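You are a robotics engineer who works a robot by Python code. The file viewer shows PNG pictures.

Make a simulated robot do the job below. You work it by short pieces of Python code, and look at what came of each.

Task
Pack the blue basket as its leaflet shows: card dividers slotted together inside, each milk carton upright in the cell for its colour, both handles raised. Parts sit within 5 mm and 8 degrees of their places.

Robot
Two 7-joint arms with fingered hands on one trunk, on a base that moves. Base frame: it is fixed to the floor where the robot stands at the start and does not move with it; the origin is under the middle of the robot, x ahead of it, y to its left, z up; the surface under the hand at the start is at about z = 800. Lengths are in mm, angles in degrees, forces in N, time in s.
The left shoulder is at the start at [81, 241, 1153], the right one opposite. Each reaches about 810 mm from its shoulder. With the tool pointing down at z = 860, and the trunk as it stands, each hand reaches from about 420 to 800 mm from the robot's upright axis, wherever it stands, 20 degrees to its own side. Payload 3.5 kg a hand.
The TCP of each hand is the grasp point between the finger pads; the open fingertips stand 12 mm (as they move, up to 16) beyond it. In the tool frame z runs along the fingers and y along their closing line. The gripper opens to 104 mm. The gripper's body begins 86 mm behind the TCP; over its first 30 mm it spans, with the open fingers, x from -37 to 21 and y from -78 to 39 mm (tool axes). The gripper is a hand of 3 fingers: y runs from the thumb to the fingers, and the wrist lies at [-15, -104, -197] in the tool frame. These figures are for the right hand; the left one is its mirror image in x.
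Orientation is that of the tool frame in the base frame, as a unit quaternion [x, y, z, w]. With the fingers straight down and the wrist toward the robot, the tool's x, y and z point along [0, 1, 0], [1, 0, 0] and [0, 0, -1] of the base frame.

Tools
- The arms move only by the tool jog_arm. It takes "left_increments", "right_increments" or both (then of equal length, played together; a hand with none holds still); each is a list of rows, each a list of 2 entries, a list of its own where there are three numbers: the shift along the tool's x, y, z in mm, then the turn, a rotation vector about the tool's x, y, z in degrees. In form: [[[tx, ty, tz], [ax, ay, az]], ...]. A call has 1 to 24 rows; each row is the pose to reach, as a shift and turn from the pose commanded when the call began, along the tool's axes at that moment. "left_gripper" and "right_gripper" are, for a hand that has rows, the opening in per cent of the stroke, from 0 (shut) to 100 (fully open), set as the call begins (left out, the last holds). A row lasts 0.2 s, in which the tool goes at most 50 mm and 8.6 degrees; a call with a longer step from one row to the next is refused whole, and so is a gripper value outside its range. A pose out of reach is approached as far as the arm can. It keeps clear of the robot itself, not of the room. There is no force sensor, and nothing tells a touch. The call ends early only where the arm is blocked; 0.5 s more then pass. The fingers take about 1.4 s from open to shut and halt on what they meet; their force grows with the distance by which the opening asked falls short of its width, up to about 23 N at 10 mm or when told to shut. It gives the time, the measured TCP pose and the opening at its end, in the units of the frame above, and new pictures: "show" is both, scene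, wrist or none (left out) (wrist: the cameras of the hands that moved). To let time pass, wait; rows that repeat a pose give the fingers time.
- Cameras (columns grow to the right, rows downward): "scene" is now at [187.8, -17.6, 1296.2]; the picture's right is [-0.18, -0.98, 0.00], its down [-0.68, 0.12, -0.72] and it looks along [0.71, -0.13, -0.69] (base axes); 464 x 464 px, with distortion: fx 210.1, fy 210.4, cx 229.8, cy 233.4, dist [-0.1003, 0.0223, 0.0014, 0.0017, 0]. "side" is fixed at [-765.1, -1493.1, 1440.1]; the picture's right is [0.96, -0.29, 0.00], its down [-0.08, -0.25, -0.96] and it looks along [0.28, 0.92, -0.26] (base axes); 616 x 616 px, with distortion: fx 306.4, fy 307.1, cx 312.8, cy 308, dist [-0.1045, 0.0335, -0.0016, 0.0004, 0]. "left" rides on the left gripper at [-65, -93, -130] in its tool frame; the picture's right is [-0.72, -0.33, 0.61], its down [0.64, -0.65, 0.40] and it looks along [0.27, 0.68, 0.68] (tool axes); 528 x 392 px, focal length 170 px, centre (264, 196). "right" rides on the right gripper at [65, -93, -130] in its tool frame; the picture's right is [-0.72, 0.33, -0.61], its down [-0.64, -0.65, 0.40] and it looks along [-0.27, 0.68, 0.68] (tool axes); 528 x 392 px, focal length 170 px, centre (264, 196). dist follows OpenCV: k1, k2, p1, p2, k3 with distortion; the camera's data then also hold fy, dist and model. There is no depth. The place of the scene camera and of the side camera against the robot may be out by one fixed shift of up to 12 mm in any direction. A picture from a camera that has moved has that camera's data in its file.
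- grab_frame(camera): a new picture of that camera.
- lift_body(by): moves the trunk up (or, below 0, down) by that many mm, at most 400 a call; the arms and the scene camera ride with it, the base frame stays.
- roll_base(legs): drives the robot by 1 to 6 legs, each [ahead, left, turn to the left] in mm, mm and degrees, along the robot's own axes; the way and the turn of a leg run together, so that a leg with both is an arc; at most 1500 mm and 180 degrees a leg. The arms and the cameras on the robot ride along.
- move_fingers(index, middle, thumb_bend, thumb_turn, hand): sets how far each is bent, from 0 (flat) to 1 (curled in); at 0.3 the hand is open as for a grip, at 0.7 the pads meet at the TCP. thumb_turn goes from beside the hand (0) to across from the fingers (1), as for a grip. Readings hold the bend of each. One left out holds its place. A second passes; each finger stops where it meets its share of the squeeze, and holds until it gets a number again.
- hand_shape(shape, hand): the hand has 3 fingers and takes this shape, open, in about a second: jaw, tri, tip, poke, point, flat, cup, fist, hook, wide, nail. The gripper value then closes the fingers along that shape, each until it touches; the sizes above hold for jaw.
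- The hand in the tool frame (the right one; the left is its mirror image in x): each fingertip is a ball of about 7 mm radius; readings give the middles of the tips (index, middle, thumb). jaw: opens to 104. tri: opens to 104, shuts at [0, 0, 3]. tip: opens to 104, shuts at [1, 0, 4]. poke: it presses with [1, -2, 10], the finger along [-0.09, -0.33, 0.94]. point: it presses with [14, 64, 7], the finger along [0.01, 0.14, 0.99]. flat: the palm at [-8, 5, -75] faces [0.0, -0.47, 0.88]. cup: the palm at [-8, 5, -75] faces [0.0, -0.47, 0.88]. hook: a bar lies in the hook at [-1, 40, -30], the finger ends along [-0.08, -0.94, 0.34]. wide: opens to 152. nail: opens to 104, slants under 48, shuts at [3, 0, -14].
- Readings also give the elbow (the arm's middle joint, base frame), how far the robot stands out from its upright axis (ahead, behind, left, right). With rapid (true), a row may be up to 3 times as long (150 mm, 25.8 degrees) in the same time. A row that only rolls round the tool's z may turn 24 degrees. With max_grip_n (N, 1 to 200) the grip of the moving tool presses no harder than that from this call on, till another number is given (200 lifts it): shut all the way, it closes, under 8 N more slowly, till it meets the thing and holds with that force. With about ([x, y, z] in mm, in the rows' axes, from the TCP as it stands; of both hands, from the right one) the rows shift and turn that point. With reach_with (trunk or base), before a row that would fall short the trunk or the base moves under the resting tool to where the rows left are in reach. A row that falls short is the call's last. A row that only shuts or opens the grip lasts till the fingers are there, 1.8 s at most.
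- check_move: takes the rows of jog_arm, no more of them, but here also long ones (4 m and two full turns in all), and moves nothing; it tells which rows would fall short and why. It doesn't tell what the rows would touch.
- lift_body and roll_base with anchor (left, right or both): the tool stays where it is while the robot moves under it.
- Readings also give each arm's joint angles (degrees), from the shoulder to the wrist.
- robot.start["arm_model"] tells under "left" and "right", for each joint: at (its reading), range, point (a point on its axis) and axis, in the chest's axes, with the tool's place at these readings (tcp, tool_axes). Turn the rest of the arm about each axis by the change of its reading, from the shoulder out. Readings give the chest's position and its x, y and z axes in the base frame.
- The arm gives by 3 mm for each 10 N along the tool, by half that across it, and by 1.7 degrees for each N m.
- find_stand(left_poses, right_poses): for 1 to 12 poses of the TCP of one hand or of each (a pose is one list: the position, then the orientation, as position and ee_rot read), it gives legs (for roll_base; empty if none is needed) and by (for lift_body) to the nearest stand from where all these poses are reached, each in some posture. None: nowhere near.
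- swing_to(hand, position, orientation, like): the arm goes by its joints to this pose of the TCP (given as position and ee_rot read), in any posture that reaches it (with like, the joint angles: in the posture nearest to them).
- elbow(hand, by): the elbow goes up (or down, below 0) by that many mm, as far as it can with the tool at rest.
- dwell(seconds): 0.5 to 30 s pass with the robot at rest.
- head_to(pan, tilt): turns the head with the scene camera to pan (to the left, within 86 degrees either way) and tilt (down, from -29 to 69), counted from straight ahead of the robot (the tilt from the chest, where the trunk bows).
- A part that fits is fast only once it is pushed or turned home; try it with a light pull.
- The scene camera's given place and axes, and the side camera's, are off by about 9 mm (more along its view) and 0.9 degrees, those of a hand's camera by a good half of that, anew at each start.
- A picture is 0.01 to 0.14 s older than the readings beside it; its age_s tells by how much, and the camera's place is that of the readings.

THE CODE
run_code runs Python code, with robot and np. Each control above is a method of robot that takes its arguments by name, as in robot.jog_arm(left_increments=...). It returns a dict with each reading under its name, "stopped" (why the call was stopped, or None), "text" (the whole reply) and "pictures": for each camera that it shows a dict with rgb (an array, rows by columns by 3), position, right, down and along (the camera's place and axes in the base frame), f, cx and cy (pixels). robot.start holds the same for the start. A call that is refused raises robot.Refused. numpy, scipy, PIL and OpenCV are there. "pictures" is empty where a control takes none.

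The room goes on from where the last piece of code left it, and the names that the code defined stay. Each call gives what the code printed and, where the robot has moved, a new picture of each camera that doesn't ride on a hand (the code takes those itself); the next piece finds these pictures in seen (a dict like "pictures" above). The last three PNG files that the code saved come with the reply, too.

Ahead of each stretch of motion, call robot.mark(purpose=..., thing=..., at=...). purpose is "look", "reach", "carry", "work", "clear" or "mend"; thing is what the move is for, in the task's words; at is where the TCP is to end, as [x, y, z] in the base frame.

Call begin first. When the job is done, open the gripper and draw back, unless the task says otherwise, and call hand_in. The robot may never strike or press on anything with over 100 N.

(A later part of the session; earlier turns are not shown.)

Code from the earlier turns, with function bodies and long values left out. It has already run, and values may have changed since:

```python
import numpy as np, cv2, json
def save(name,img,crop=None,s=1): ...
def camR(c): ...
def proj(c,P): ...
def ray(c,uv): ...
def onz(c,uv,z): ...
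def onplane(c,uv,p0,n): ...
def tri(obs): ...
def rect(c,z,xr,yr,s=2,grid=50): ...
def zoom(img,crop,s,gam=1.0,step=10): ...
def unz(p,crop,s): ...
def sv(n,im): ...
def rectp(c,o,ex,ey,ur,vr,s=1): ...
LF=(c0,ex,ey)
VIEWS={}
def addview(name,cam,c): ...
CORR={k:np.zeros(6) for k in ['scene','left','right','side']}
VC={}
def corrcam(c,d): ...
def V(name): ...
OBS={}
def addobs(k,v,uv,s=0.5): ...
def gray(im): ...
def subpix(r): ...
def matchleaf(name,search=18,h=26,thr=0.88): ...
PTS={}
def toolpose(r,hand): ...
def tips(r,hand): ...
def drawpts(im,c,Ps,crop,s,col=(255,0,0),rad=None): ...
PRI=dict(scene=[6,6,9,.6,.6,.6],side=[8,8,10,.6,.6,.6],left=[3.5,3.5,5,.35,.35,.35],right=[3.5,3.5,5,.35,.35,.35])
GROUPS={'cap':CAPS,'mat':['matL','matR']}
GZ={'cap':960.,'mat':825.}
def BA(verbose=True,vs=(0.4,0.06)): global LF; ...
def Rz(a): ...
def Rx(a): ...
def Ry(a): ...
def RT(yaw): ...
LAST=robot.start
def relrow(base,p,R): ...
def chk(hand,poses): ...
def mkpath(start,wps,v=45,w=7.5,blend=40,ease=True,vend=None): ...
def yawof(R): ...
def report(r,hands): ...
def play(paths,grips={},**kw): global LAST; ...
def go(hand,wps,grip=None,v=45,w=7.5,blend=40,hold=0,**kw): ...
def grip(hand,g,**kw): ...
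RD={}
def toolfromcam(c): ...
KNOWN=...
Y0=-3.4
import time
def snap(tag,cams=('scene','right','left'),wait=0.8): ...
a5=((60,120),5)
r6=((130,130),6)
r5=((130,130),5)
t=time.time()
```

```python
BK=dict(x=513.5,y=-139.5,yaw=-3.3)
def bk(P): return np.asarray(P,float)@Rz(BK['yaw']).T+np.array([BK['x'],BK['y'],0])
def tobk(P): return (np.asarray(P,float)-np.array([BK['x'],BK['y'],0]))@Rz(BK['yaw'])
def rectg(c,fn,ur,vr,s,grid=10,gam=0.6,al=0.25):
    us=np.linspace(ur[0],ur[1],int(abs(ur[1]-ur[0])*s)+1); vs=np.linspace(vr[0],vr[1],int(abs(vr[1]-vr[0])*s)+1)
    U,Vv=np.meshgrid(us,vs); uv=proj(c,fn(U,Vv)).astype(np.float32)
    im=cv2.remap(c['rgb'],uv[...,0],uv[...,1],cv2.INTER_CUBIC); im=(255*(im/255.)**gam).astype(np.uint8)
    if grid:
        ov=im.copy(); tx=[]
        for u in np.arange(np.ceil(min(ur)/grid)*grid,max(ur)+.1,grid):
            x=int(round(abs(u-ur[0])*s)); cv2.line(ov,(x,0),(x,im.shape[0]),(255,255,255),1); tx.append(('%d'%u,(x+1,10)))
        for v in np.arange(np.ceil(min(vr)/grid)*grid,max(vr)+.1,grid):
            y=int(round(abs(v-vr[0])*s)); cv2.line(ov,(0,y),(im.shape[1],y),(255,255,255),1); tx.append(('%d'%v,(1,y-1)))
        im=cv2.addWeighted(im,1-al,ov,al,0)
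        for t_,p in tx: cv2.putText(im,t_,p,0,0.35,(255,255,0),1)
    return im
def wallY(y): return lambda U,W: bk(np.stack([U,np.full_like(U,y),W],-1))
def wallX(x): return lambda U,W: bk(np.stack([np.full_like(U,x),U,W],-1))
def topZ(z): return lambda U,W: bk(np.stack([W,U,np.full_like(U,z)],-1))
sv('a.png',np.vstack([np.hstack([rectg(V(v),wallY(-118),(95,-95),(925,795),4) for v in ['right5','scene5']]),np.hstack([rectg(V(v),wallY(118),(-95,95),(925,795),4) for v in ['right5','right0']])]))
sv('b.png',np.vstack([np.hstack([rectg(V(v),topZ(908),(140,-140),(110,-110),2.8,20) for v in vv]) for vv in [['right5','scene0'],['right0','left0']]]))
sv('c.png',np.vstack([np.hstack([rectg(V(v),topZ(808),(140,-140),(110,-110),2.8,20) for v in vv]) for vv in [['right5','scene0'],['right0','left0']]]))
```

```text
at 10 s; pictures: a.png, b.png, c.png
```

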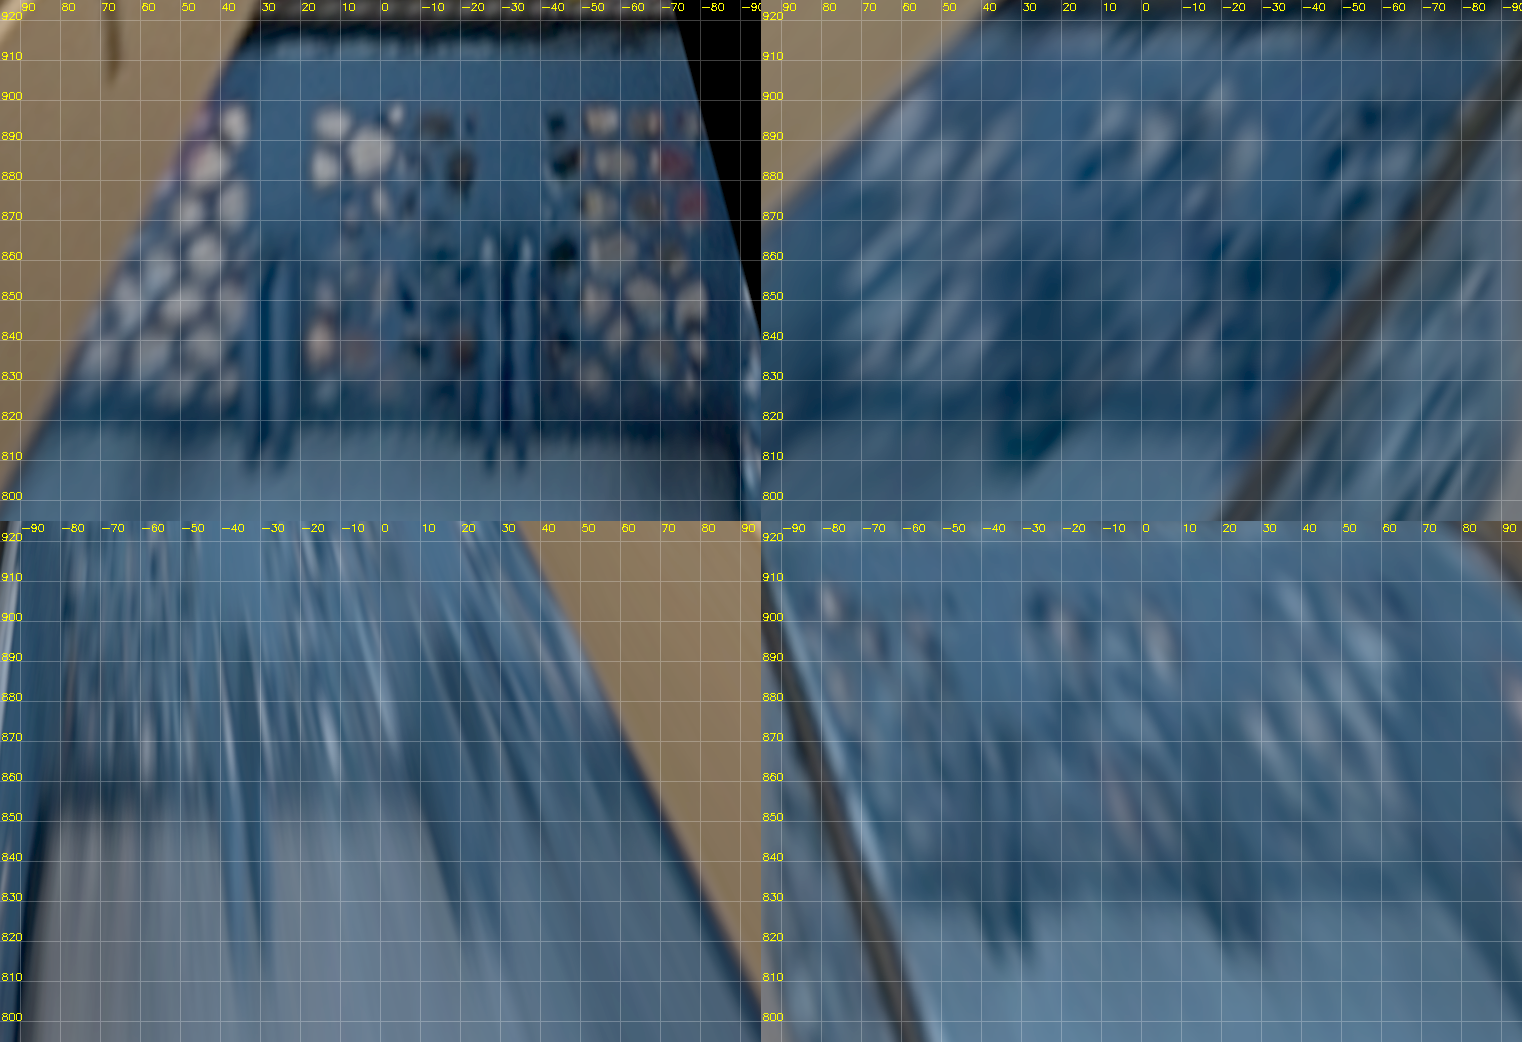

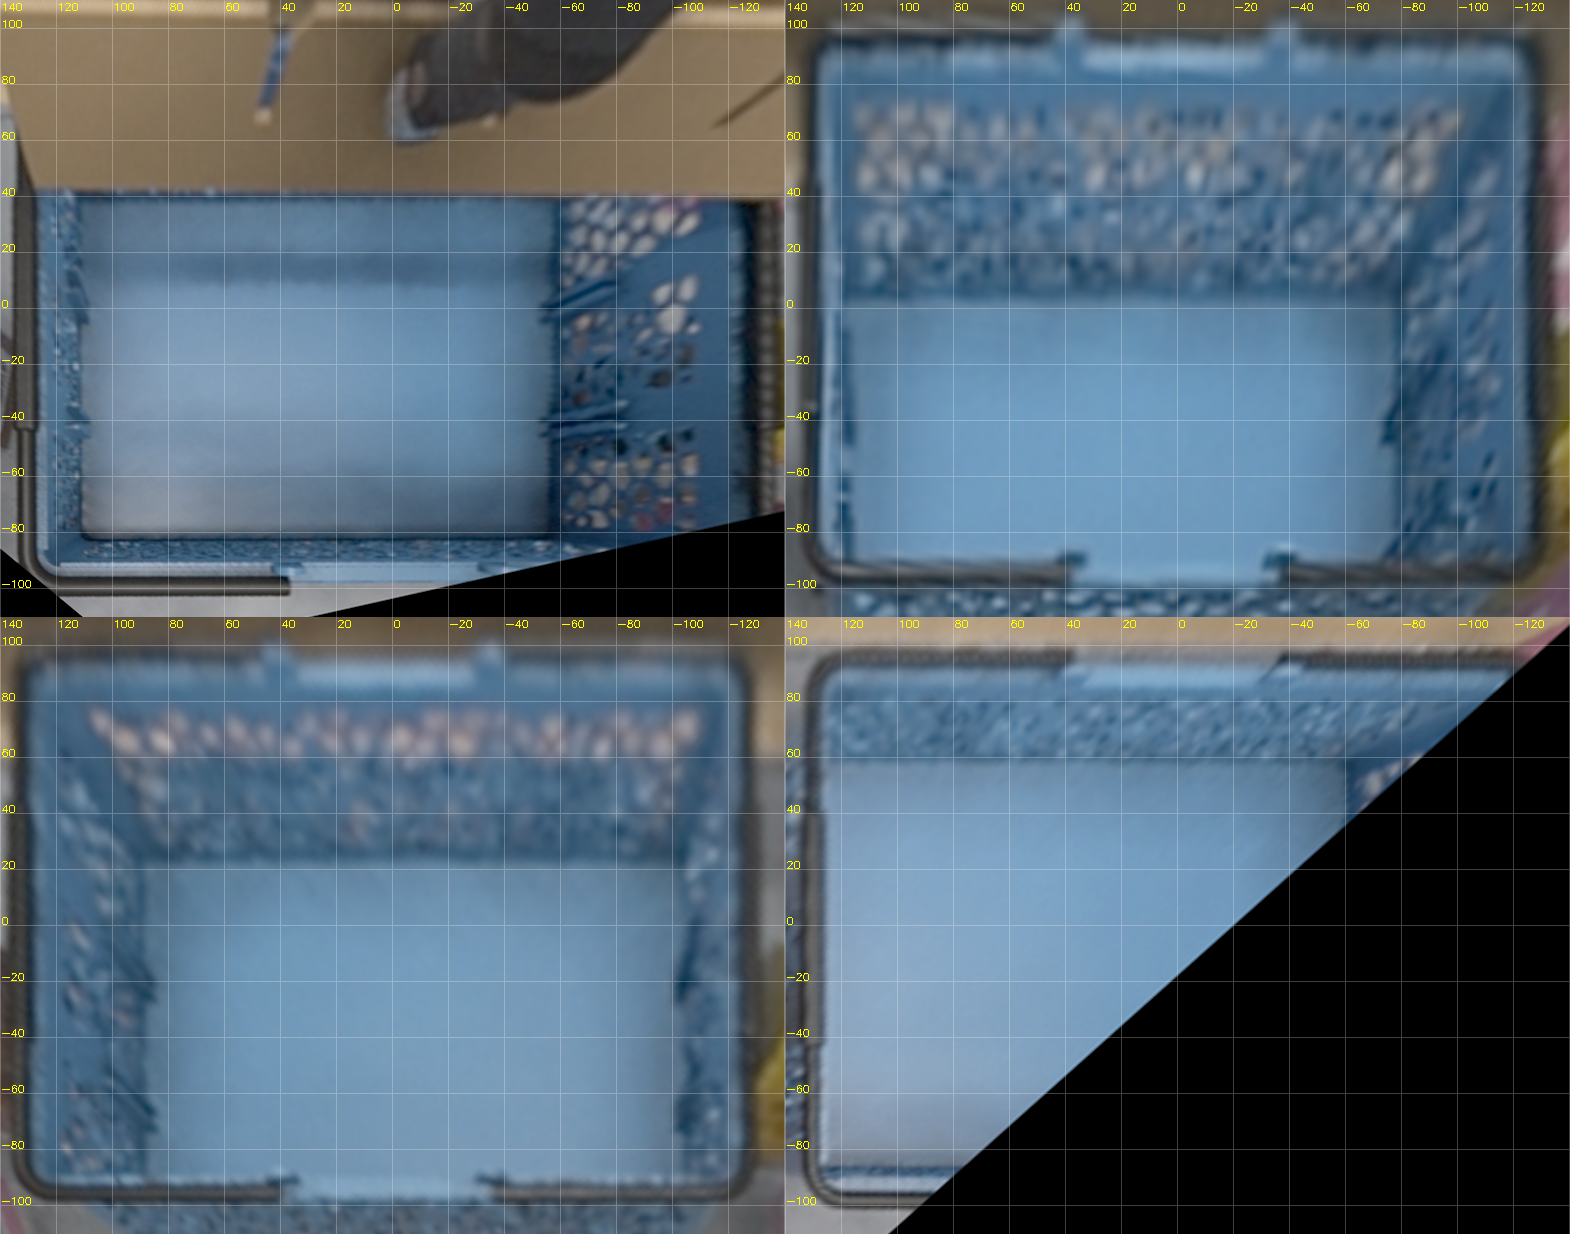

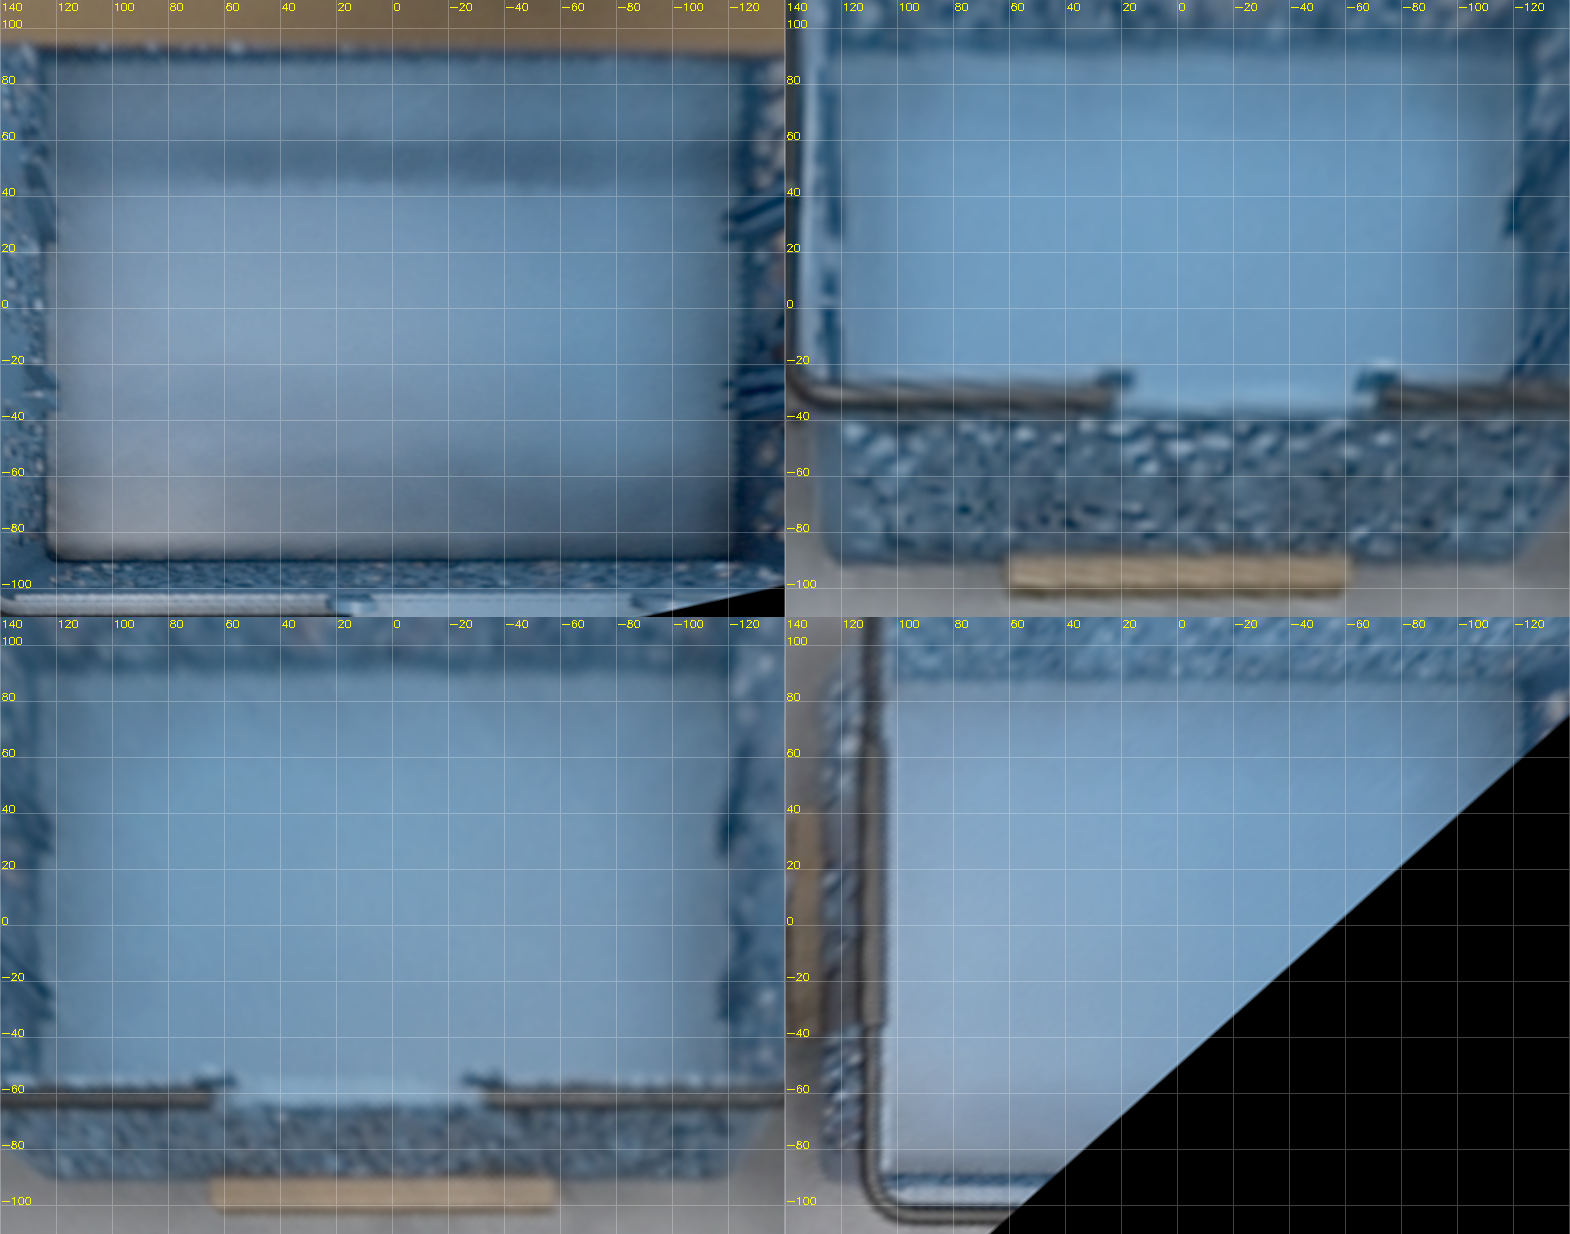

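```python
from scipy.ndimage import map_coordinates, gaussian_filter1d
MOD={}   # name -> dict(p=array, sd=array(prior), p0)
def setp(n,p,sd): MOD[n]=dict(p=np.array(p,float),p0=np.array(p,float),sd=np.array(sd,float)*np.ones(len(p)))
def PP(): return {k:m['p'] for k,m in MOD.items()}
def poseM(q): return np.array(q[:3]),Rz(q[3])@Ry(q[4])@Rx(q[5])
EDG={}  # (view,key) -> dict(fn,deps,q,n,s)
def measure(view,key,deps,fn,rng=2.0,mode='rgb',minc=6,sig=0.35,sgn=0):
    # fn(params,campos)->(A,B): sample points and a second point along the edge
    c=V(view); A,B=fn(PP(),c['position']); a=proj(c,A); b=proj(c,B); t=b-a; t/=np.linalg.norm(t,axis=1)[:,None]; n=np.stack([-t[:,1],t[:,0]],1)
    img=c['rgb'].astype(float); H,W=img.shape[:2]
    ds=np.arange(-rng-2,rng+2.01,0.125); ts=np.array([-1.5,-.75,0,.75,1.5])
    G=a[:,None,None,:]+ds[None,:,None,None]*n[:,None,None,:]+ts[None,None,:,None]*t[:,None,None,:]
    if 'spl' not in VIEWS[view]:
        from scipy.ndimage import spline_filter
        VIEWS[view]['spl']=[spline_filter(img[...,k],3) for k in range(3)]
    pr=np.stack([map_coordinates(VIEWS[view]['spl'][k],[G[...,1],G[...,0]],order=3,prefilter=False,mode='nearest').mean(2) for k in range(3)],-1)
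    d=gaussian_filter1d(pr,4,axis=1,order=1)*8
    if mode=='rgb': g=np.linalg.norm(d,axis=2)/np.sqrt(3)
    elif mode=='dark': g=-gaussian_filter1d(pr.mean(2),5,axis=1); g=g-g.min(1,keepdims=True)
    else:
        g=d@np.array(mode,float); g=np.abs(g) if sgn==0 else g*sgn
    ok=np.zeros(len(a),bool); off=np.zeros(len(a)); m=np.abs(ds)<=rng; idx=np.where(m)[0]
    for i in range(len(a)):
        j=idx[np.argmax(g[i,idx])]
        if j in (idx[0],idx[-1]) or g[i,j]<minc or not(3<a[i,0]<W-4 and 3<a[i,1]<H-4): continue
        den=g[i,j-1]-2*g[i,j]+g[i,j+1]
        off[i]=ds[j]+(0.125*(g[i,j-1]-g[i,j+1])/(2*den) if den<0 else 0); ok[i]=True
    if ok.sum()>=1: EDG[(view,key)]=dict(fn=fn,deps=deps,ok=ok,q=(a+n*off[:,None])[ok],n=n[ok],s=sig*max(1,np.sqrt(ok.sum()/4)))
    else: EDG.pop((view,key),None)
def solve(free=None,iters=6,verbose=True,vs=(0.45,0.07),cams=True,views=None):
    grp={k:g for g in GROUPS for k in GROUPS[g]}
    st={}; pri={}
    edg={k:e for k,e in EDG.items() if views is None or k[0] in views}
    for k,m in MOD.items():
        st[k]=m['p'].copy(); pri[k]=(m['p0'],m['sd'])
    for c in CORR: st['C'+c]=CORR[c].copy(); pri['C'+c]=(np.zeros(6),np.array(PRI[c],float))
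    for v in VIEWS: st['V'+v]=VC.get(v,np.zeros(6)).copy(); pri['V'+v]=(np.zeros(6),np.array([vs[0]]*3+[vs[1]]*3))
    blocks=[]
    def cam(s,v): return corrcam(VIEWS[v],s['C'+VIEWS[v]['cam']]+s['V'+v])
    if cams:
        ks=[k for k in OBS if len(OBS[k])>=2 or (k in grp and len(OBS[k])>=1)]
        for k in ks:
            if k not in PTS:
                if k in grp: v=list(OBS[k])[0]; PTS[k]=onz(V(v),OBS[k][v][0],GZ[grp[k]])
                else: PTS[k]=tri([(V(v),o[0]) for v,o in OBS[k].items()])[0]
            st['P'+k]=PTS[k].copy()
        for g in GROUPS: st['G'+g]=np.array([GZ[g]],float)
        for v in VIEWS:
            kk=[k for k in ks if v in OBS[k]]
            if kk:
                uv=np.array([OBS[k][v][0] for k in kk]); sg=np.array([OBS[k][v][1] for k in kk])[:,None]
                blocks.append((('pts',v),['C'+VIEWS[v]['cam'],'V'+v],['P'+k for k in kk],lambda s,v=v,kk=kk,uv=uv,sg=sg:((proj(cam(s,v),np.array([s['P'+k] for k in kk]))-uv)/sg).ravel()))
        for v,P,uv,sg in KNOWN: blocks.append((('kn',v),['C'+VIEWS[v]['cam'],'V'+v],None,lambda s,v=v,P=P,uv=uv,sg=sg:(proj(cam(s,v),P)-uv)/sg))
        for k in ks:
            if k in grp: blocks.append((('g',k),['P'+k,'G'+grp[k]],None,lambda s,k=k:(s['P'+k][2:]-s['G'+grp[k]])/0.3))
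        st['leaf']=np.array([0,0,0.]); nL=np.cross(LF[2],LF[1]); o,e1,e2=LF
        for k in ks:
            if k[0]=='L' and k[1:].isdigit(): blocks.append((('l',k),['P'+k,'leaf'],None,lambda s,k=k:np.array([((s['P'+k]-o)@(nL+s['leaf'][0]*e1*.01+s['leaf'][1]*e2*.01)+s['leaf'][2])/0.3])))
    for (v,key),e in edg.items():
        if free is not None and not cams and not any(d in free for d in e['deps']): continue
        def f(s,v=v,e=e):
            c=cam(s,v); return ((proj(c,e['fn'](s,c['position'])[0][e['ok']])-e['q'])*e['n']).sum(1)/e['s']
        blocks.append((('e',v,key),(['C'+VIEWS[v]['cam'],'V'+v] if cams else [])+[d for d in e['deps'] if free is None or d in free],None,f))
    for nm,deps,f in EXTRA:
        dd=[d for d in deps if free is None or d in free]
        if dd: blocks.append((('x',nm),dd,None,f))
    names=[]
    for b in blocks:
        for d in b[1]+(b[2] or []):
            if d not in names: names.append(d)
    ix={}; N=0
    for d in names: ix[d]=np.arange(N,N+len(st[d])); N+=len(st[d])
    for it in range(iters):
        Hh=np.zeros((N,N)); g=np.zeros(N); RES={}
        for nm,deps,pts,f in blocks:
            r=f(st); cols=[]; J=[]
            for d in deps:
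                for j in range(len(st[d])):
                    o_=st[d][j]; st[d][j]=o_+1e-3; J.append((f(st)-r)/1e-3); st[d][j]=o_; cols.append(ix[d][j])
            if pts:
                for j in range(3):
                    for p in pts: st[p][j]+=1e-3
                    dr=(f(st)-r)/1e-3
                    for i,p in enumerate(pts):
                        st[p][j]-=1e-3; z=np.zeros(len(r)); z[2*i:2*i+2]=dr[2*i:2*i+2]; J.append(z); cols.append(ix[p][j])
            J=np.array(J).T; cols=np.array(cols)
            if nm[0]=='e': px=r*edg[nm[1:]]['s']; w=1/(1+(px/(0.5 if it>1 else 1.5))**2); RES[nm[1:]]=px
            else: w=1/(1+(r/2.5)**2)
            Hh[np.ix_(cols,cols)]+=J.T@(J*w[:,None]); g[cols]+=J.T@(w*r)
        for d in names:
            if d in pri: Hh[ix[d],ix[d]]+=1/pri[d][1]**2; g[ix[d]]+=(st[d]-pri[d][0])/pri[d][1]**2
        dx=-np.linalg.solve(Hh+1e-9*np.eye(N),g)
        for d in names: st[d]+=dx[ix[d]]
    sd=np.sqrt(np.diag(np.linalg.inv(Hh+1e-9*np.eye(N))))
    for d in names:
        if d in MOD: MOD[d]['p']=st[d]; MOD[d]['post']=sd[ix[d]]
        elif d[0]=='C': CORR[d[1:]]=st[d]
        elif d[0]=='V': VC[d[1:]]=st[d]
        elif d[0]=='P': PTS[d[1:]]=st[d]
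        elif d[0]=='G': GZ[d[1:]]=st[d][0]
    if verbose:
        for d in names:
            if d in MOD or d[0] in 'CG': print(d,st[d].round(2),'sd',sd[ix[d]].round(2))
        if verbose>1:
            for k,px in RES.items(): print('  ',k,len(px),'med %.2f mad %.2f'%(np.median(px),np.median(np.abs(px-np.median(px)))))
    return RES
EXTRA=[]
def lerp(A,B,t): A=np.array(A,float);B=np.array(B,float); t=np.array(t)[:,None]; return A+(B-A)*t, A+(B-A)*(t+0.01)
def cyl(A,B,cp,r):
    d=B-A; n=np.cross(d,A-cp); n/=np.linalg.norm(n,axis=1)[:,None]; return A+n*r,B+n*r
# basket: pose(x,y,yaw); dims a(half length),b(half width),zfloor, handle ha,hb, z hinge, z cross, r, rim z, rim inner a,b
setp('bk',[513.5,-137.5,-3.3],[5,5,1]); setp('bd',[121,89,812,129,96,911,911,3,910,121,89],[3,3,5,3,3,4,4,.7,4,3,3])
def bW(s,P): return np.asarray(P,float)@Rz(s['bk'][2]).T+np.array([s['bk'][0],s['bk'][1],0])
def bfn(kind,side,t0,t1,n=14,sil=0):
    tt=np.linspace(t0,t1,n)
    def fn(s,cp):
        a,b,zf,ha,hb,zh,zc,r,zr,ra,rb=s['bd']
        if kind=='floorX': A,B=lerp([side*b,0,zf],[side*b,1,zf],tt)
        if kind=='floorY': A,B=lerp([0,side*a,zf],[1,side*a,zf],tt)
        if kind=='rimX': A,B=lerp([side*rb,0,zr],[side*rb,1,zr],tt)
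        if kind=='rimY': A,B=lerp([0,side*ra,zr],[1,side*ra,zr],tt)
        if kind=='barX':
            sg=np.sign(t0); A,B=lerp([side*hb,sg*37,zh],[side*hb,sg*ha,zc],(np.abs(tt)-37)/(129-37))
        if kind=='barY': A,B=lerp([0,side*ha,zc],[1,side*ha,zc],tt)
        A,B=bW(s,A),bW(s,B)
        if sil: A,B=cyl(A,B,cp,sil*r)
        return A,B
    return fn
# card: pose x,y,z(top centre),yaw,pitch(y),roll(x); dims half length,H,half thickness,pitch
setp('LD',[118.5,62,2,59],[2,3,.4,1]); setp('SD',[87.5,62,2,59],[2,3,.4,1])
def cW(s,nm,P): p,R=poseM(s[nm]); return np.asarray(P,float)@R.T+p
def cfn(nm,dims,kind,face,t0,t1,n=10,side=0):
    tt=np.linspace(t0,t1,n)
    def fn(s,cp):
        L,Hc,t,pt=s[dims]
        if kind=='top': A,B=lerp([face*t,0,0],[face*t,1,0],tt)
        if kind=='bot': A,B=lerp([face*t,0,-Hc],[face*t,1,-Hc],tt)
        if kind=='end': A,B=lerp([face*t,side*L,0],[face*t,side*L,-1],tt)
        if kind=='slot': A,B=lerp([face*t,side*pt,0],[face*t,side*pt,-1],tt)
        return cW(s,nm,A),cW(s,nm,B)
    return fn
def showfit(view,crop,s,gam=0.7,keys=None):
    c=V(view); im=zoom(c['rgb'],crop,s,gam)
    for (v,key),e in EDG.items():
        if v!=view or (keys and not any(d in keys for d in e['deps'])): continue
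        for uv in proj(c,e['fn'](PP(),c['position'])[0]): cv2.circle(im,(int(round((uv[0]-crop[0]+.5)*s-.5)),int(round((uv[1]-crop[1]+.5)*s-.5))),2,(255,0,0),-1)
        for uv in e['q']: cv2.circle(im,(int(round((uv[0]-crop[0]+.5)*s-.5)),int(round((uv[1]-crop[1]+.5)*s-.5))),1,(0,255,0),-1)
    return im
def mb(view,kind,side,t0,t1,sil=0,rng=1.5,**kw): measure(view,(kind,side,t0,sil),['bk','bd'],bfn(kind,side,t0,t1,sil=sil),rng=rng,**kw)
def mc(view,nm,dims,kind,face,t0,t1,side=0,rng=2.,n=10,**kw): measure(view,(nm,kind,face,t0,side),[nm,dims],cfn(nm,dims,kind,face,t0,t1,n=n,side=side),rng=rng,**kw)
def measbasket(rng=1.5):
    for v in ['scene0','right0','left0']:
        mb(v,'floorX',1,-100,100,rng=rng,minc=3)
        for sd_,t0,t1 in [(-1,45,115),(-1,-115,-45),(1,45,115),(1,-115,-45)]:
            if v=='left0' and (sd_,t0)==(-1,-115): continue
            mb(v,'barX',sd_,t0,t1,rng=rng+.5,mode='dark')
        for sd_ in (1,-1):
            if v=='left0' and sd_==-1: continue
            mb(v,'barY',sd_,-82,82,rng=rng+.5,mode='dark') if v!='left0' else [mb(v,'barY',sd_,t,t+35,sil=q,rng=rng) for q in (1,-1) for t in (-82,47)]
    for k in [k for k in EDG if k[0]=='left0' and k[1][0]=='barX']: EDG.pop(k)
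    for q in (1,-1):
        mb('left0','barX',1,45,115,sil=q,rng=rng); mb('left0','barX',1,-115,-45,sil=q,rng=rng); mb('left0','barX',-1,80,115,sil=q,rng=rng)
        mb('right5','barX',-1,45,115,sil=q,rng=rng+1); mb('right5','barY',1,-82,-47,sil=q,rng=rng+1)
    mb('right0','floorY',1,45,80,rng=rng,minc=3); mb('right0','floorY',-1,-15,15,rng=rng,minc=3); mb('scene0','floorY',-1,55,80,rng=rng,minc=3)
    mb('right5','floorX',1,-100,100,rng=rng,minc=3); mb('right5','floorX',-1,-100,100,rng=rng,minc=3)
    for sd_ in (1,-1):
        for t in [(-80,-42),(-18,18),(50,80)]: mb('right5','floorY',sd_,*t,rng=rng,minc=3)
setp('c5',[544.5,-140,998,-3.4,0,0],[10,10,10,3,6,3])
def meascard5(rng):
    for v in ['right5','scene5','left5']:
        mc(v,'c5','LD','top',1,66,112,rng=rng); mc(v,'c5','LD','bot',-1,60,112,rng=rng); mc(v,'c5','LD','end',-1,10,55,side=1,rng=rng)
        if v!='left5':
            mc(v,'c5','LD','top',1,-112,-66,rng=rng); mc(v,'c5','LD','bot',-1,-112,50,rng=rng,n=20); mc(v,'c5','LD','end',-1,10,55,side=-1,rng=rng)
        if v!='scene5': mc(v,'c5','LD','top',1,36,52,rng=rng,n=5)
measbasket(2); meascard5(3)
solve(free=['bk','bd','c5','LD'],cams=False)
measbasket(1.3); meascard5(1.5)
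solve(free=['bk','bd','c5','LD'],cams=False,verbose=2)
sv('a.png',showfit('right5',(30,120,380,392),4.5)); sv('b.png',np.hstack([showfit('scene5',(190,200,325,300),6),showfit('scene0',(190,200,325,300),6)])); sv('c.png',np.hstack([showfit('left0',(380,110,528,300),5),showfit('left5',(380,110,528,300),5)]))
```

```text
bk [ 512.28 -138.12   -3.48] sd [0.11 0.14 0.05]
bd [121.48  88.51 811.84 129.07  96.02 908.48 908.31   3.36 910.   121.    89.  ] sd [0.23 0.26 0.58 0.17 0.13 0.63 0.35 0.06 4.   3.   3.  ]
c5 [ 545.84 -141.8   997.64   -3.75    3.34    0.71] sd [0.3  0.46 0.47 0.14 0.67 0.21]
LD [121.79  64.14   1.27  59.  ] sd [0.37 0.86 0.25 1.  ]
bk [ 512.26 -138.15   -3.45] sd [0.11 0.14 0.05]
bd [121.48  88.38 811.63 129.16  96.06 908.51 908.08   3.41 910.   121.    89.  ] sd [0.22 0.26 0.58 0.17 0.12 0.57 0.33 0.05 4.   3.   3.  ]
c5 [ 546.24 -141.95  997.13   -3.74    3.89    0.69] sd [0.31 0.47 0.44 0.14 0.66 0.19]
LD [122.    63.71   1.27  59.  ] sd [0.39 0.83 0.26 1.  ]
   ('scene0', ('floorX', 1, -100, 0)) 14 med -0.09 mad 0.07
   ('scene0', ('barX', -1, 45, 0)) 14 med 0.22 mad 0.04
   ('scene0', ('barX', -1, -115, 0)) 14 med 0.45 mad 0.20
   ('scene0', ('barX', 1, 45, 0)) 13 med -0.32 mad 0.16
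   ('scene0', ('barX', 1, -115, 0)) 13 med 0.92 mad 0.12
   ('scene0', ('barY', 1, -82, 0)) 14 med 0.18 mad 0.14
   ('scene0', ('barY', -1, -82, 0)) 14 med -0.24 mad 0.22
   ('right0', ('floorX', 1, -100, 0)) 14 med -0.10 mad 0.10
   ('right0', ('barX', -1, 45, 0)) 14 med 0.25 mad 0.10
   ('right0', ('barX', -1, -115, 0)) 14 med -0.34 mad 0.21
   ('right0', ('barX', 1, 45, 0)) 12 med -0.99 mad 0.16
   ('right0', ('barX', 1, -115, 0)) 1 med 0.52 mad 0.00
   ('right0', ('barY', 1, -82, 0)) 14 med 0.28 mad 0.37
   ('right0', ('barY', -1, -82, 0)) 14 med 0.35 mad 0.15
   ('left0', ('floorX', 1, -100, 0)) 14 med 0.61 mad 0.09
   ('left0', ('barY', 1, -82, 1)) 9 med 0.05 mad 0.07
   ('left0', ('barY', 1, 47, 1)) 14 med -0.12 mad 0.04
   ('left0', ('barY', 1, -82, -1)) 14 med 0.19 mad 0.04
   ('left0', ('barY', 1, 47, -1)) 14 med 0.21 mad 0.07
   ('right5', ('barX', -1, 45, 1)) 14 med -0.28 mad 0.10
   ('right5', ('barY', 1, -82, 1)) 14 med -0.05 mad 0.08
   ('right5', ('barX', -1, 45, -1)) 11 med -0.30 mad 0.11
   ('right5', ('barY', 1, -82, -1)) 14 med -0.22 mad 0.13
   ('right0', ('floorY', 1, 45, 0)) 14 med 0.85 mad 0.08
   ('right0', ('floorY', -1, -15, 0)) 14 med 0.27 mad 0.25
   ('scene0', ('floorY', -1, 55, 0)) 14 med 0.01 mad 0.03
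   ('right5', ('floorX', 1, -100, 0)) 10 med 0.43 mad 0.19
   ('right5', ('floorX', -1, -100, 0)) 9 med 0.71 mad 0.27
   ('right5', ('floorY', 1, -80, 0)) 12 med -0.23 mad 0.08
   ('right5', ('floorY', 1, -18, 0)) 12 med 0.12 mad 0.08
   ('right5', ('floorY', 1, 50, 0)) 10 med -0.01 mad 0.12
   ('right5', ('floorY', -1, -80, 0)) 14 med 0.22 mad 0.11
   ('right5', ('floorY', -1, -18, 0)) 14 med -0.77 mad 0.05
   ('right5', ('floorY', -1, 50, 0)) 14 med -0.40 mad 0.21
   ('right5', ('c5', 'top', 1, 66, 0)) 10 med -0.19 mad 0.02
   ('right5', ('c5', 'bot', -1, 60, 0)) 10 med 0.00 mad 0.16
   ('right5', ('c5', 'end', -1, 10, 1)) 7 med 0.23 mad 0.51
   ('right5', ('c5', 'top', 1, -112, 0)) 10 med 0.02 mad 0.04
   ('right5', ('c5', 'bot', -1, -112, 0)) 16 med -0.39 mad 0.20
   ('right5', ('c5', 'end', -1, 10, -1)) 8 med 0.03 mad 0.26
   ('right5', ('c5', 'top', 1, 36, 0)) 5 med -0.09 mad 0.04
   ('scene5', ('c5', 'top', 1, 66, 0)) 7 med 0.20 mad 0.13
   ('scene5', ('c5', 'bot', -1, 60, 0)) 10 med 1.00 mad 0.15
   ('scene5', ('c5', 'end', -1, 10, 1)) 10 med 0.39 mad 0.15
   ('scene5', ('c5', 'top', 1, -112, 0)) 10 med 0.60 mad 0.10
   ('scene5', ('c5', 'bot', -1, -112, 0)) 20 med -1.02 mad 0.33
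   ('scene5', ('c5', 'end', -1, 10, -1)) 6 med 0.00 mad 0.13
   ('left5', ('c5', 'top', 1, 66, 0)) 10 med 0.39 mad 0.05
   ('left5', ('c5', 'bot', -1, 60, 0)) 10 med 0.47 mad 0.04
   ('left5', ('c5', 'end', -1, 10, 1)) 10 med -0.51 mad 0.09
   ('left5', ('c5', 'top', 1, 36, 0)) 5 med 0.13 mad 0.47
   ('left0', ('barX', 1, 45, 1)) 14 med 0.06 mad 0.03
   ('left0', ('barX', 1, -115, 1)) 14 med -0.14 mad 0.09
   ('left0', ('barX', -1, 80, 1)) 8 med 0.93 mad 0.01
   ('left0', ('barX', 1, 45, -1)) 14 med -0.27 mad 0.14
   ('left0', ('barX', 1, -115, -1)) 14 med -0.11 mad 0.03
   ('left0', ('barX', -1, 80, -1)) 11 med 1.02 mad 0.02
at 10 s; pictures: a.png, b.png, c.png
```

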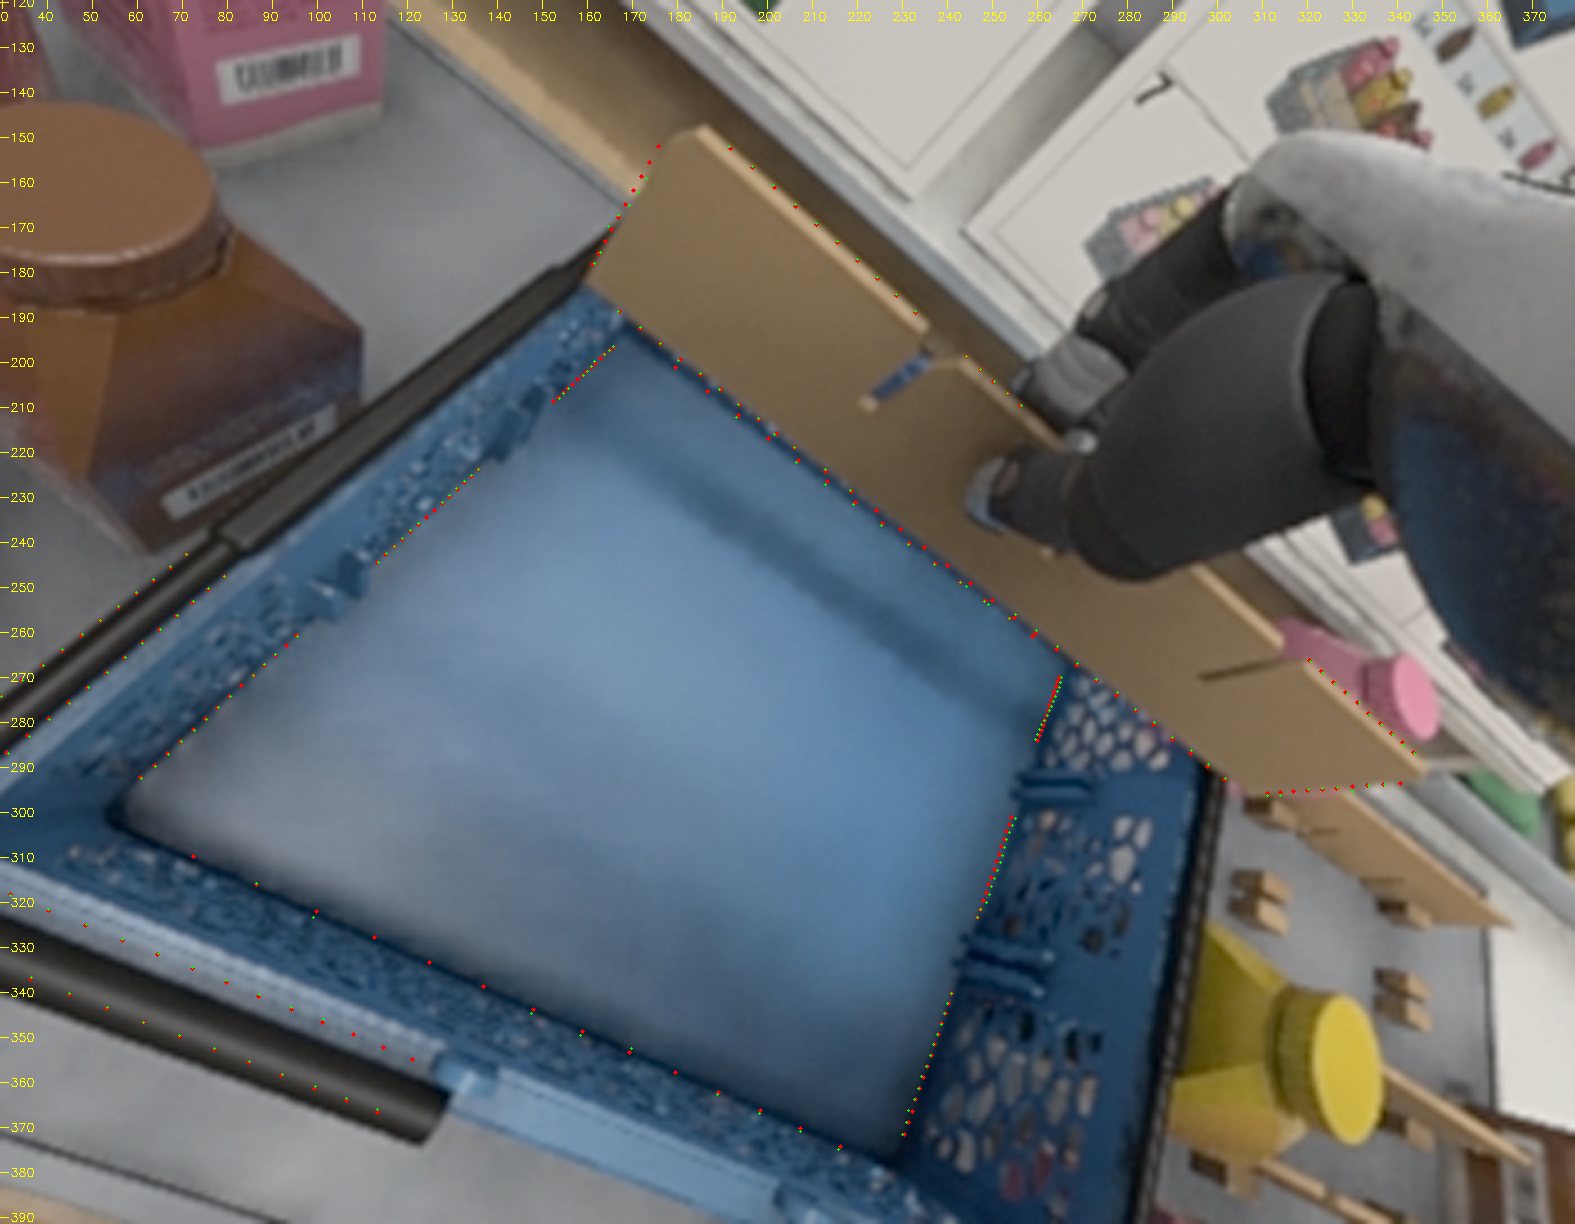

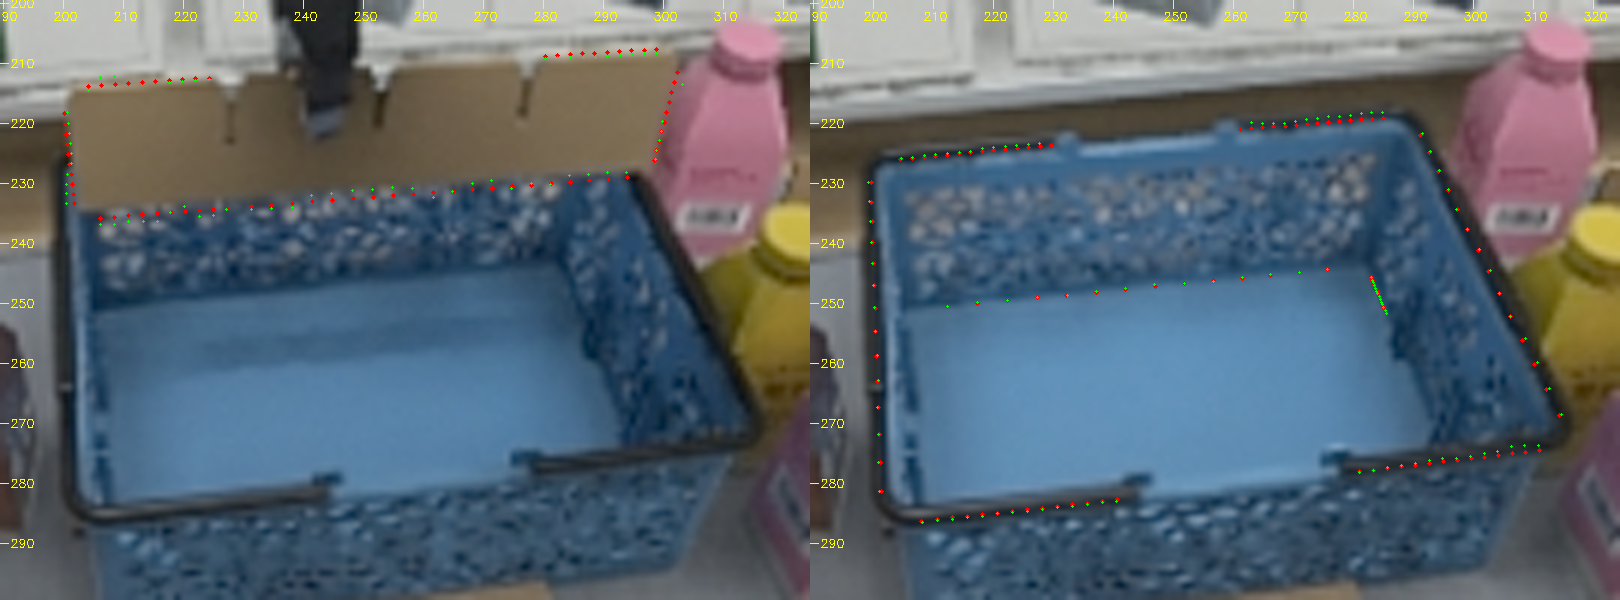

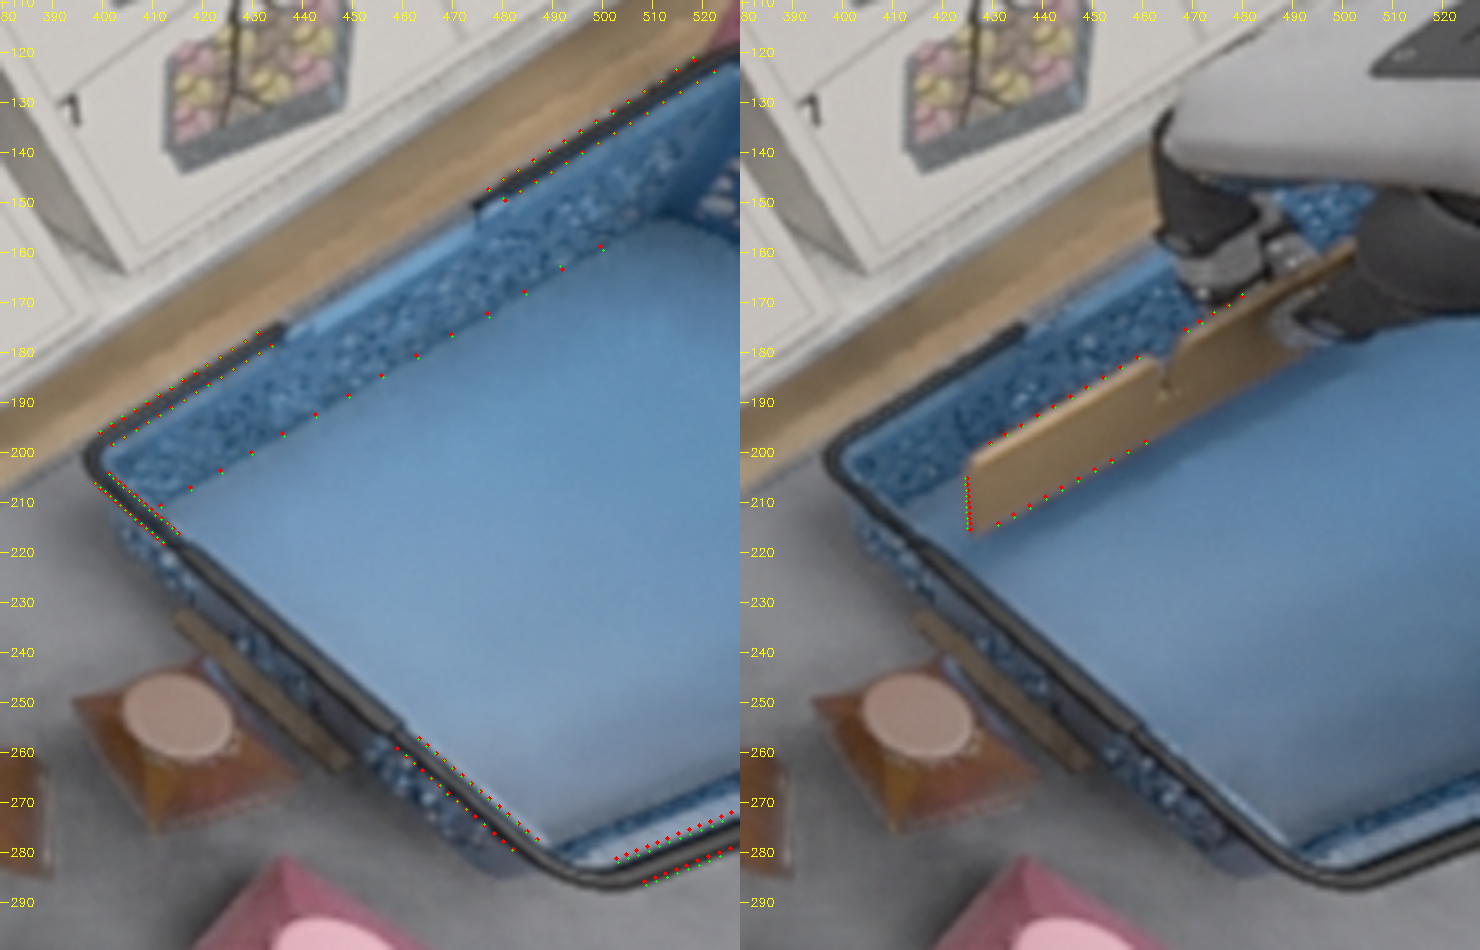

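```python
for k in list(EDG): EDG.pop(k)
RB=(0.7,0.0,-0.7)
def measbasket(rng=1.3):
    for v in ['scene0','right0','left0']: mb(v,'floorX',1,-100,100,rng=rng,minc=3,sig=0.5)
    for v in ['scene0','right0']:
        mb(v,'barY',1,-82,-47,rng=rng,mode='dark',sig=.7); mb(v,'barY',-1,47,82,rng=rng,mode='dark',sig=.7)
    BL=(0,0.3,0.7)
    for q in (1,-1):
        for t in (-82,47): mb('left0','barY',1,t,t+35,sil=q,rng=rng,mode=BL)
        mb('left0','barX',1,45,115,sil=q,rng=rng,mode=BL); mb('left0','barX',1,-115,-45,sil=q,rng=rng,mode=BL); mb('left0','barX',-1,85,115,sil=q,rng=rng+1.5,mode=BL)
        mb('right5','barX',-1,45,115,sil=q,rng=rng+4,mode=BL,minc=15); mb('right5','barY',1,-82,-47,sil=q,rng=rng+1,mode=BL)
        mb('right0','barX',-1,45,115,sil=q,rng=rng,mode=BL,sig=.5); mb('scene0','barX',-1,45,115,sil=q,rng=rng,mode=BL,sig=.5)
        mb('right5','barY',-1,-68,-47,sil=q,rng=rng+1,mode=BL)
    mb('right5','floorX',-1,-100,100,rng=rng+1,minc=3,sig=.6)
    for sd_ in (1,-1):
        for t in [(-80,-42),(-18,18),(50,80)]: mb('right5','floorY',sd_,*t,rng=rng,minc=3,sig=.6)
def meascard5(rng):
    for v in ['right5','scene5','left5']:
        mc(v,'c5','LD','top',1,66,112,rng=rng); mc(v,'c5','LD','bot',-1,60,112,rng=rng+1,mode=RB); mc(v,'c5','LD','end',-1,12,55,side=1,rng=rng,mode=RB)
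        if v!='left5':
            mc(v,'c5','LD','top',1,-112,-66,rng=rng); mc(v,'c5','LD','bot',-1,-112,50,rng=rng+1,n=20,mode=RB); mc(v,'c5','LD','end',-1,12,55,side=-1,rng=rng,mode=RB if v=='right5' else 'rgb')
        if v!='scene5': mc(v,'c5','LD','top',1,36,52,rng=rng,n=5)
        if v!='scene5': mc(v,'c5','LD','top',-1,66,112,rng=1.2,mode=(.5,.3,.2))
MOD['LD']['p'][:]=[120.5,61,1.8,59]; MOD['c5']['p'][4]=2.5
def rackcard(nm,dims,x,y):
    setp(nm,[x,y,867.3,-3.35,0,0],[5,5,3,1,3,0.05])
rackcard('D4','LD',537.2,-467.9); rackcard('D2','LD',447.5,-463.4); rackcard('D3','SD',492.4,-466.3); rackcard('D5','SD',584.3,-471); rackcard('D1','SD',403.1,-462.3)
def measrack(rng):
    for v in ['right1','right2']:
        for t in [(66,112),(-112,-66)]:
            mc(v,'D4','LD','top',1,*t,rng=rng); mc(v,'D4','LD','top',-1,*t,rng=1.2,mode=(.5,.3,.2)); mc(v,'D4','LD','bot',-1,t[0]*1.0 if t[0]>0 else -115,t[1] if t[0]>0 else -85,rng=rng,mode=RB)
        for sd_ in (1,-1): mc(v,'D4','LD','end',-1,12,55,side=sd_,rng=rng,mode=RB)
    for v in ['right1','right2','right4']:
        mc(v,'D3','SD','top',1,-40,82,rng=rng,mode=RB); mc(v,'D3','SD','top',-1,-80,82,rng=1.2,mode=(.5,.3,.2)); mc(v,'D3','SD','bot',-1,-20,20,rng=rng,mode=RB); mc(v,'D3','SD','end',-1,8,55,side=1,rng=rng,mode=RB)
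        mc(v,'D3','SD','end',-1,35,58,side=-1,rng=rng,mode=RB,n=5)
    for f in (1,-1):
        for t in [(75,112),(8,45),(-45,-8),(-112,-75)]: mc('right1','D2','LD','top',f,*t,rng=rng,mode=RB)
measbasket(); meascard5(1.5); measrack(2)
t=time.time(); solve(verbose=0); print(time.time()-t)
measbasket(1.); meascard5(1.2); measrack(1.2)
RES=solve(verbose=1)
for k,px in RES.items():
    if abs(np.median(px))>0.35: print('  ',k,len(px),'med %.2f'%np.median(px))
print({v:VC[v].round(2) for v in VC if '5' in v})
sv('a.png',showfit('right5',(30,120,380,392),4.5)); sv('b.png',showfit('right2',(130,130,360,340),6)); sv('c.png',np.hstack([showfit('scene5',(190,200,325,300),6),showfit('left5',(380,150,528,250),6)]))
```

```text
5.106520891189575
Cscene [ 4.94  3.13 -7.57 -0.4   0.07  0.38] sd [0.95 0.94 0.73 0.11 0.09 0.08]
Cright [ 3.74  3.72 -4.   -0.28  0.51 -0.54] sd [0.54 0.54 0.78 0.09 0.09 0.08]
Cleft [-4.    5.83  8.59  0.62  0.16  0.44] sd [0.86 0.89 0.89 0.12 0.12 0.09]
Cside [ 5.59 -0.17  2.32 -0.58  0.16  0.18] sd [5.31 5.35 4.58 0.13 0.16 0.2 ]
Gcap [945.38] sd [0.77]
Gmat [805.13] sd [1.65]
Gdiv [867.65] sd [0.91]
bk [ 511.01 -136.63   -3.37] sd [0.74 0.57 0.11]
bd [119.81  87.35 815.32 127.55  95.62 914.35 910.3    3.42 910.   121.    89.  ] sd [0.41 0.36 1.22 0.38 0.21 1.08 0.92 0.04 4.   3.   3.  ]
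c5 [ 545.29 -142.77  997.82   -2.91    4.65    1.71] sd [0.71 0.68 0.77 0.2  0.46 0.24]
LD [120.88  58.95   1.75  59.  ] sd [0.4  0.66 0.04 1.  ]
D4 [ 537.74 -467.99  866.97   -3.23   -0.61    0.01] sd [0.77 0.68 0.91 0.11 0.34 0.05]
D3 [ 492.53 -467.17  866.93   -3.24   -1.29   -0.  ] sd [0.74 0.96 1.17 0.13 0.38 0.05]
SD [87.86 62.08  1.72 59.  ] sd [0.78 1.81 0.07 1.  ]
D2 [ 447.45 -463.4   867.22   -3.24    0.01    0.  ] sd [0.75 4.99 2.8  0.11 3.   0.05]
   ('scene0', ('barY', -1, 47, 0)) 9 med -0.90
   ('right0', ('barY', -1, 47, 0)) 14 med -0.44
   ('right5', ('barX', -1, 45, 1)) 14 med 0.38
   ('right0', ('barX', -1, 45, 1)) 14 med -0.51
   ('scene0', ('barX', -1, 45, -1)) 10 med -0.49
   ('right5', ('floorY', -1, -18, 0)) 4 med -0.50
   ('right5', ('floorY', -1, 50, 0)) 12 med -0.64
   ('scene5', ('c5', 'top', 1, 66, 0)) 5 med 0.42
{'scene5': array([-0.03, -0.16,  0.12, -0.01,  0.  , -0.01]), 'right5': array([ 0.33, -0.24,  0.13,  0.03,  0.13,  0.03]), 'left5': array([-0.19,  0.11, -0.12,  0.01, -0.  ,  0.02])}
at 10 s; pictures: a.png, b.png, c.png
```

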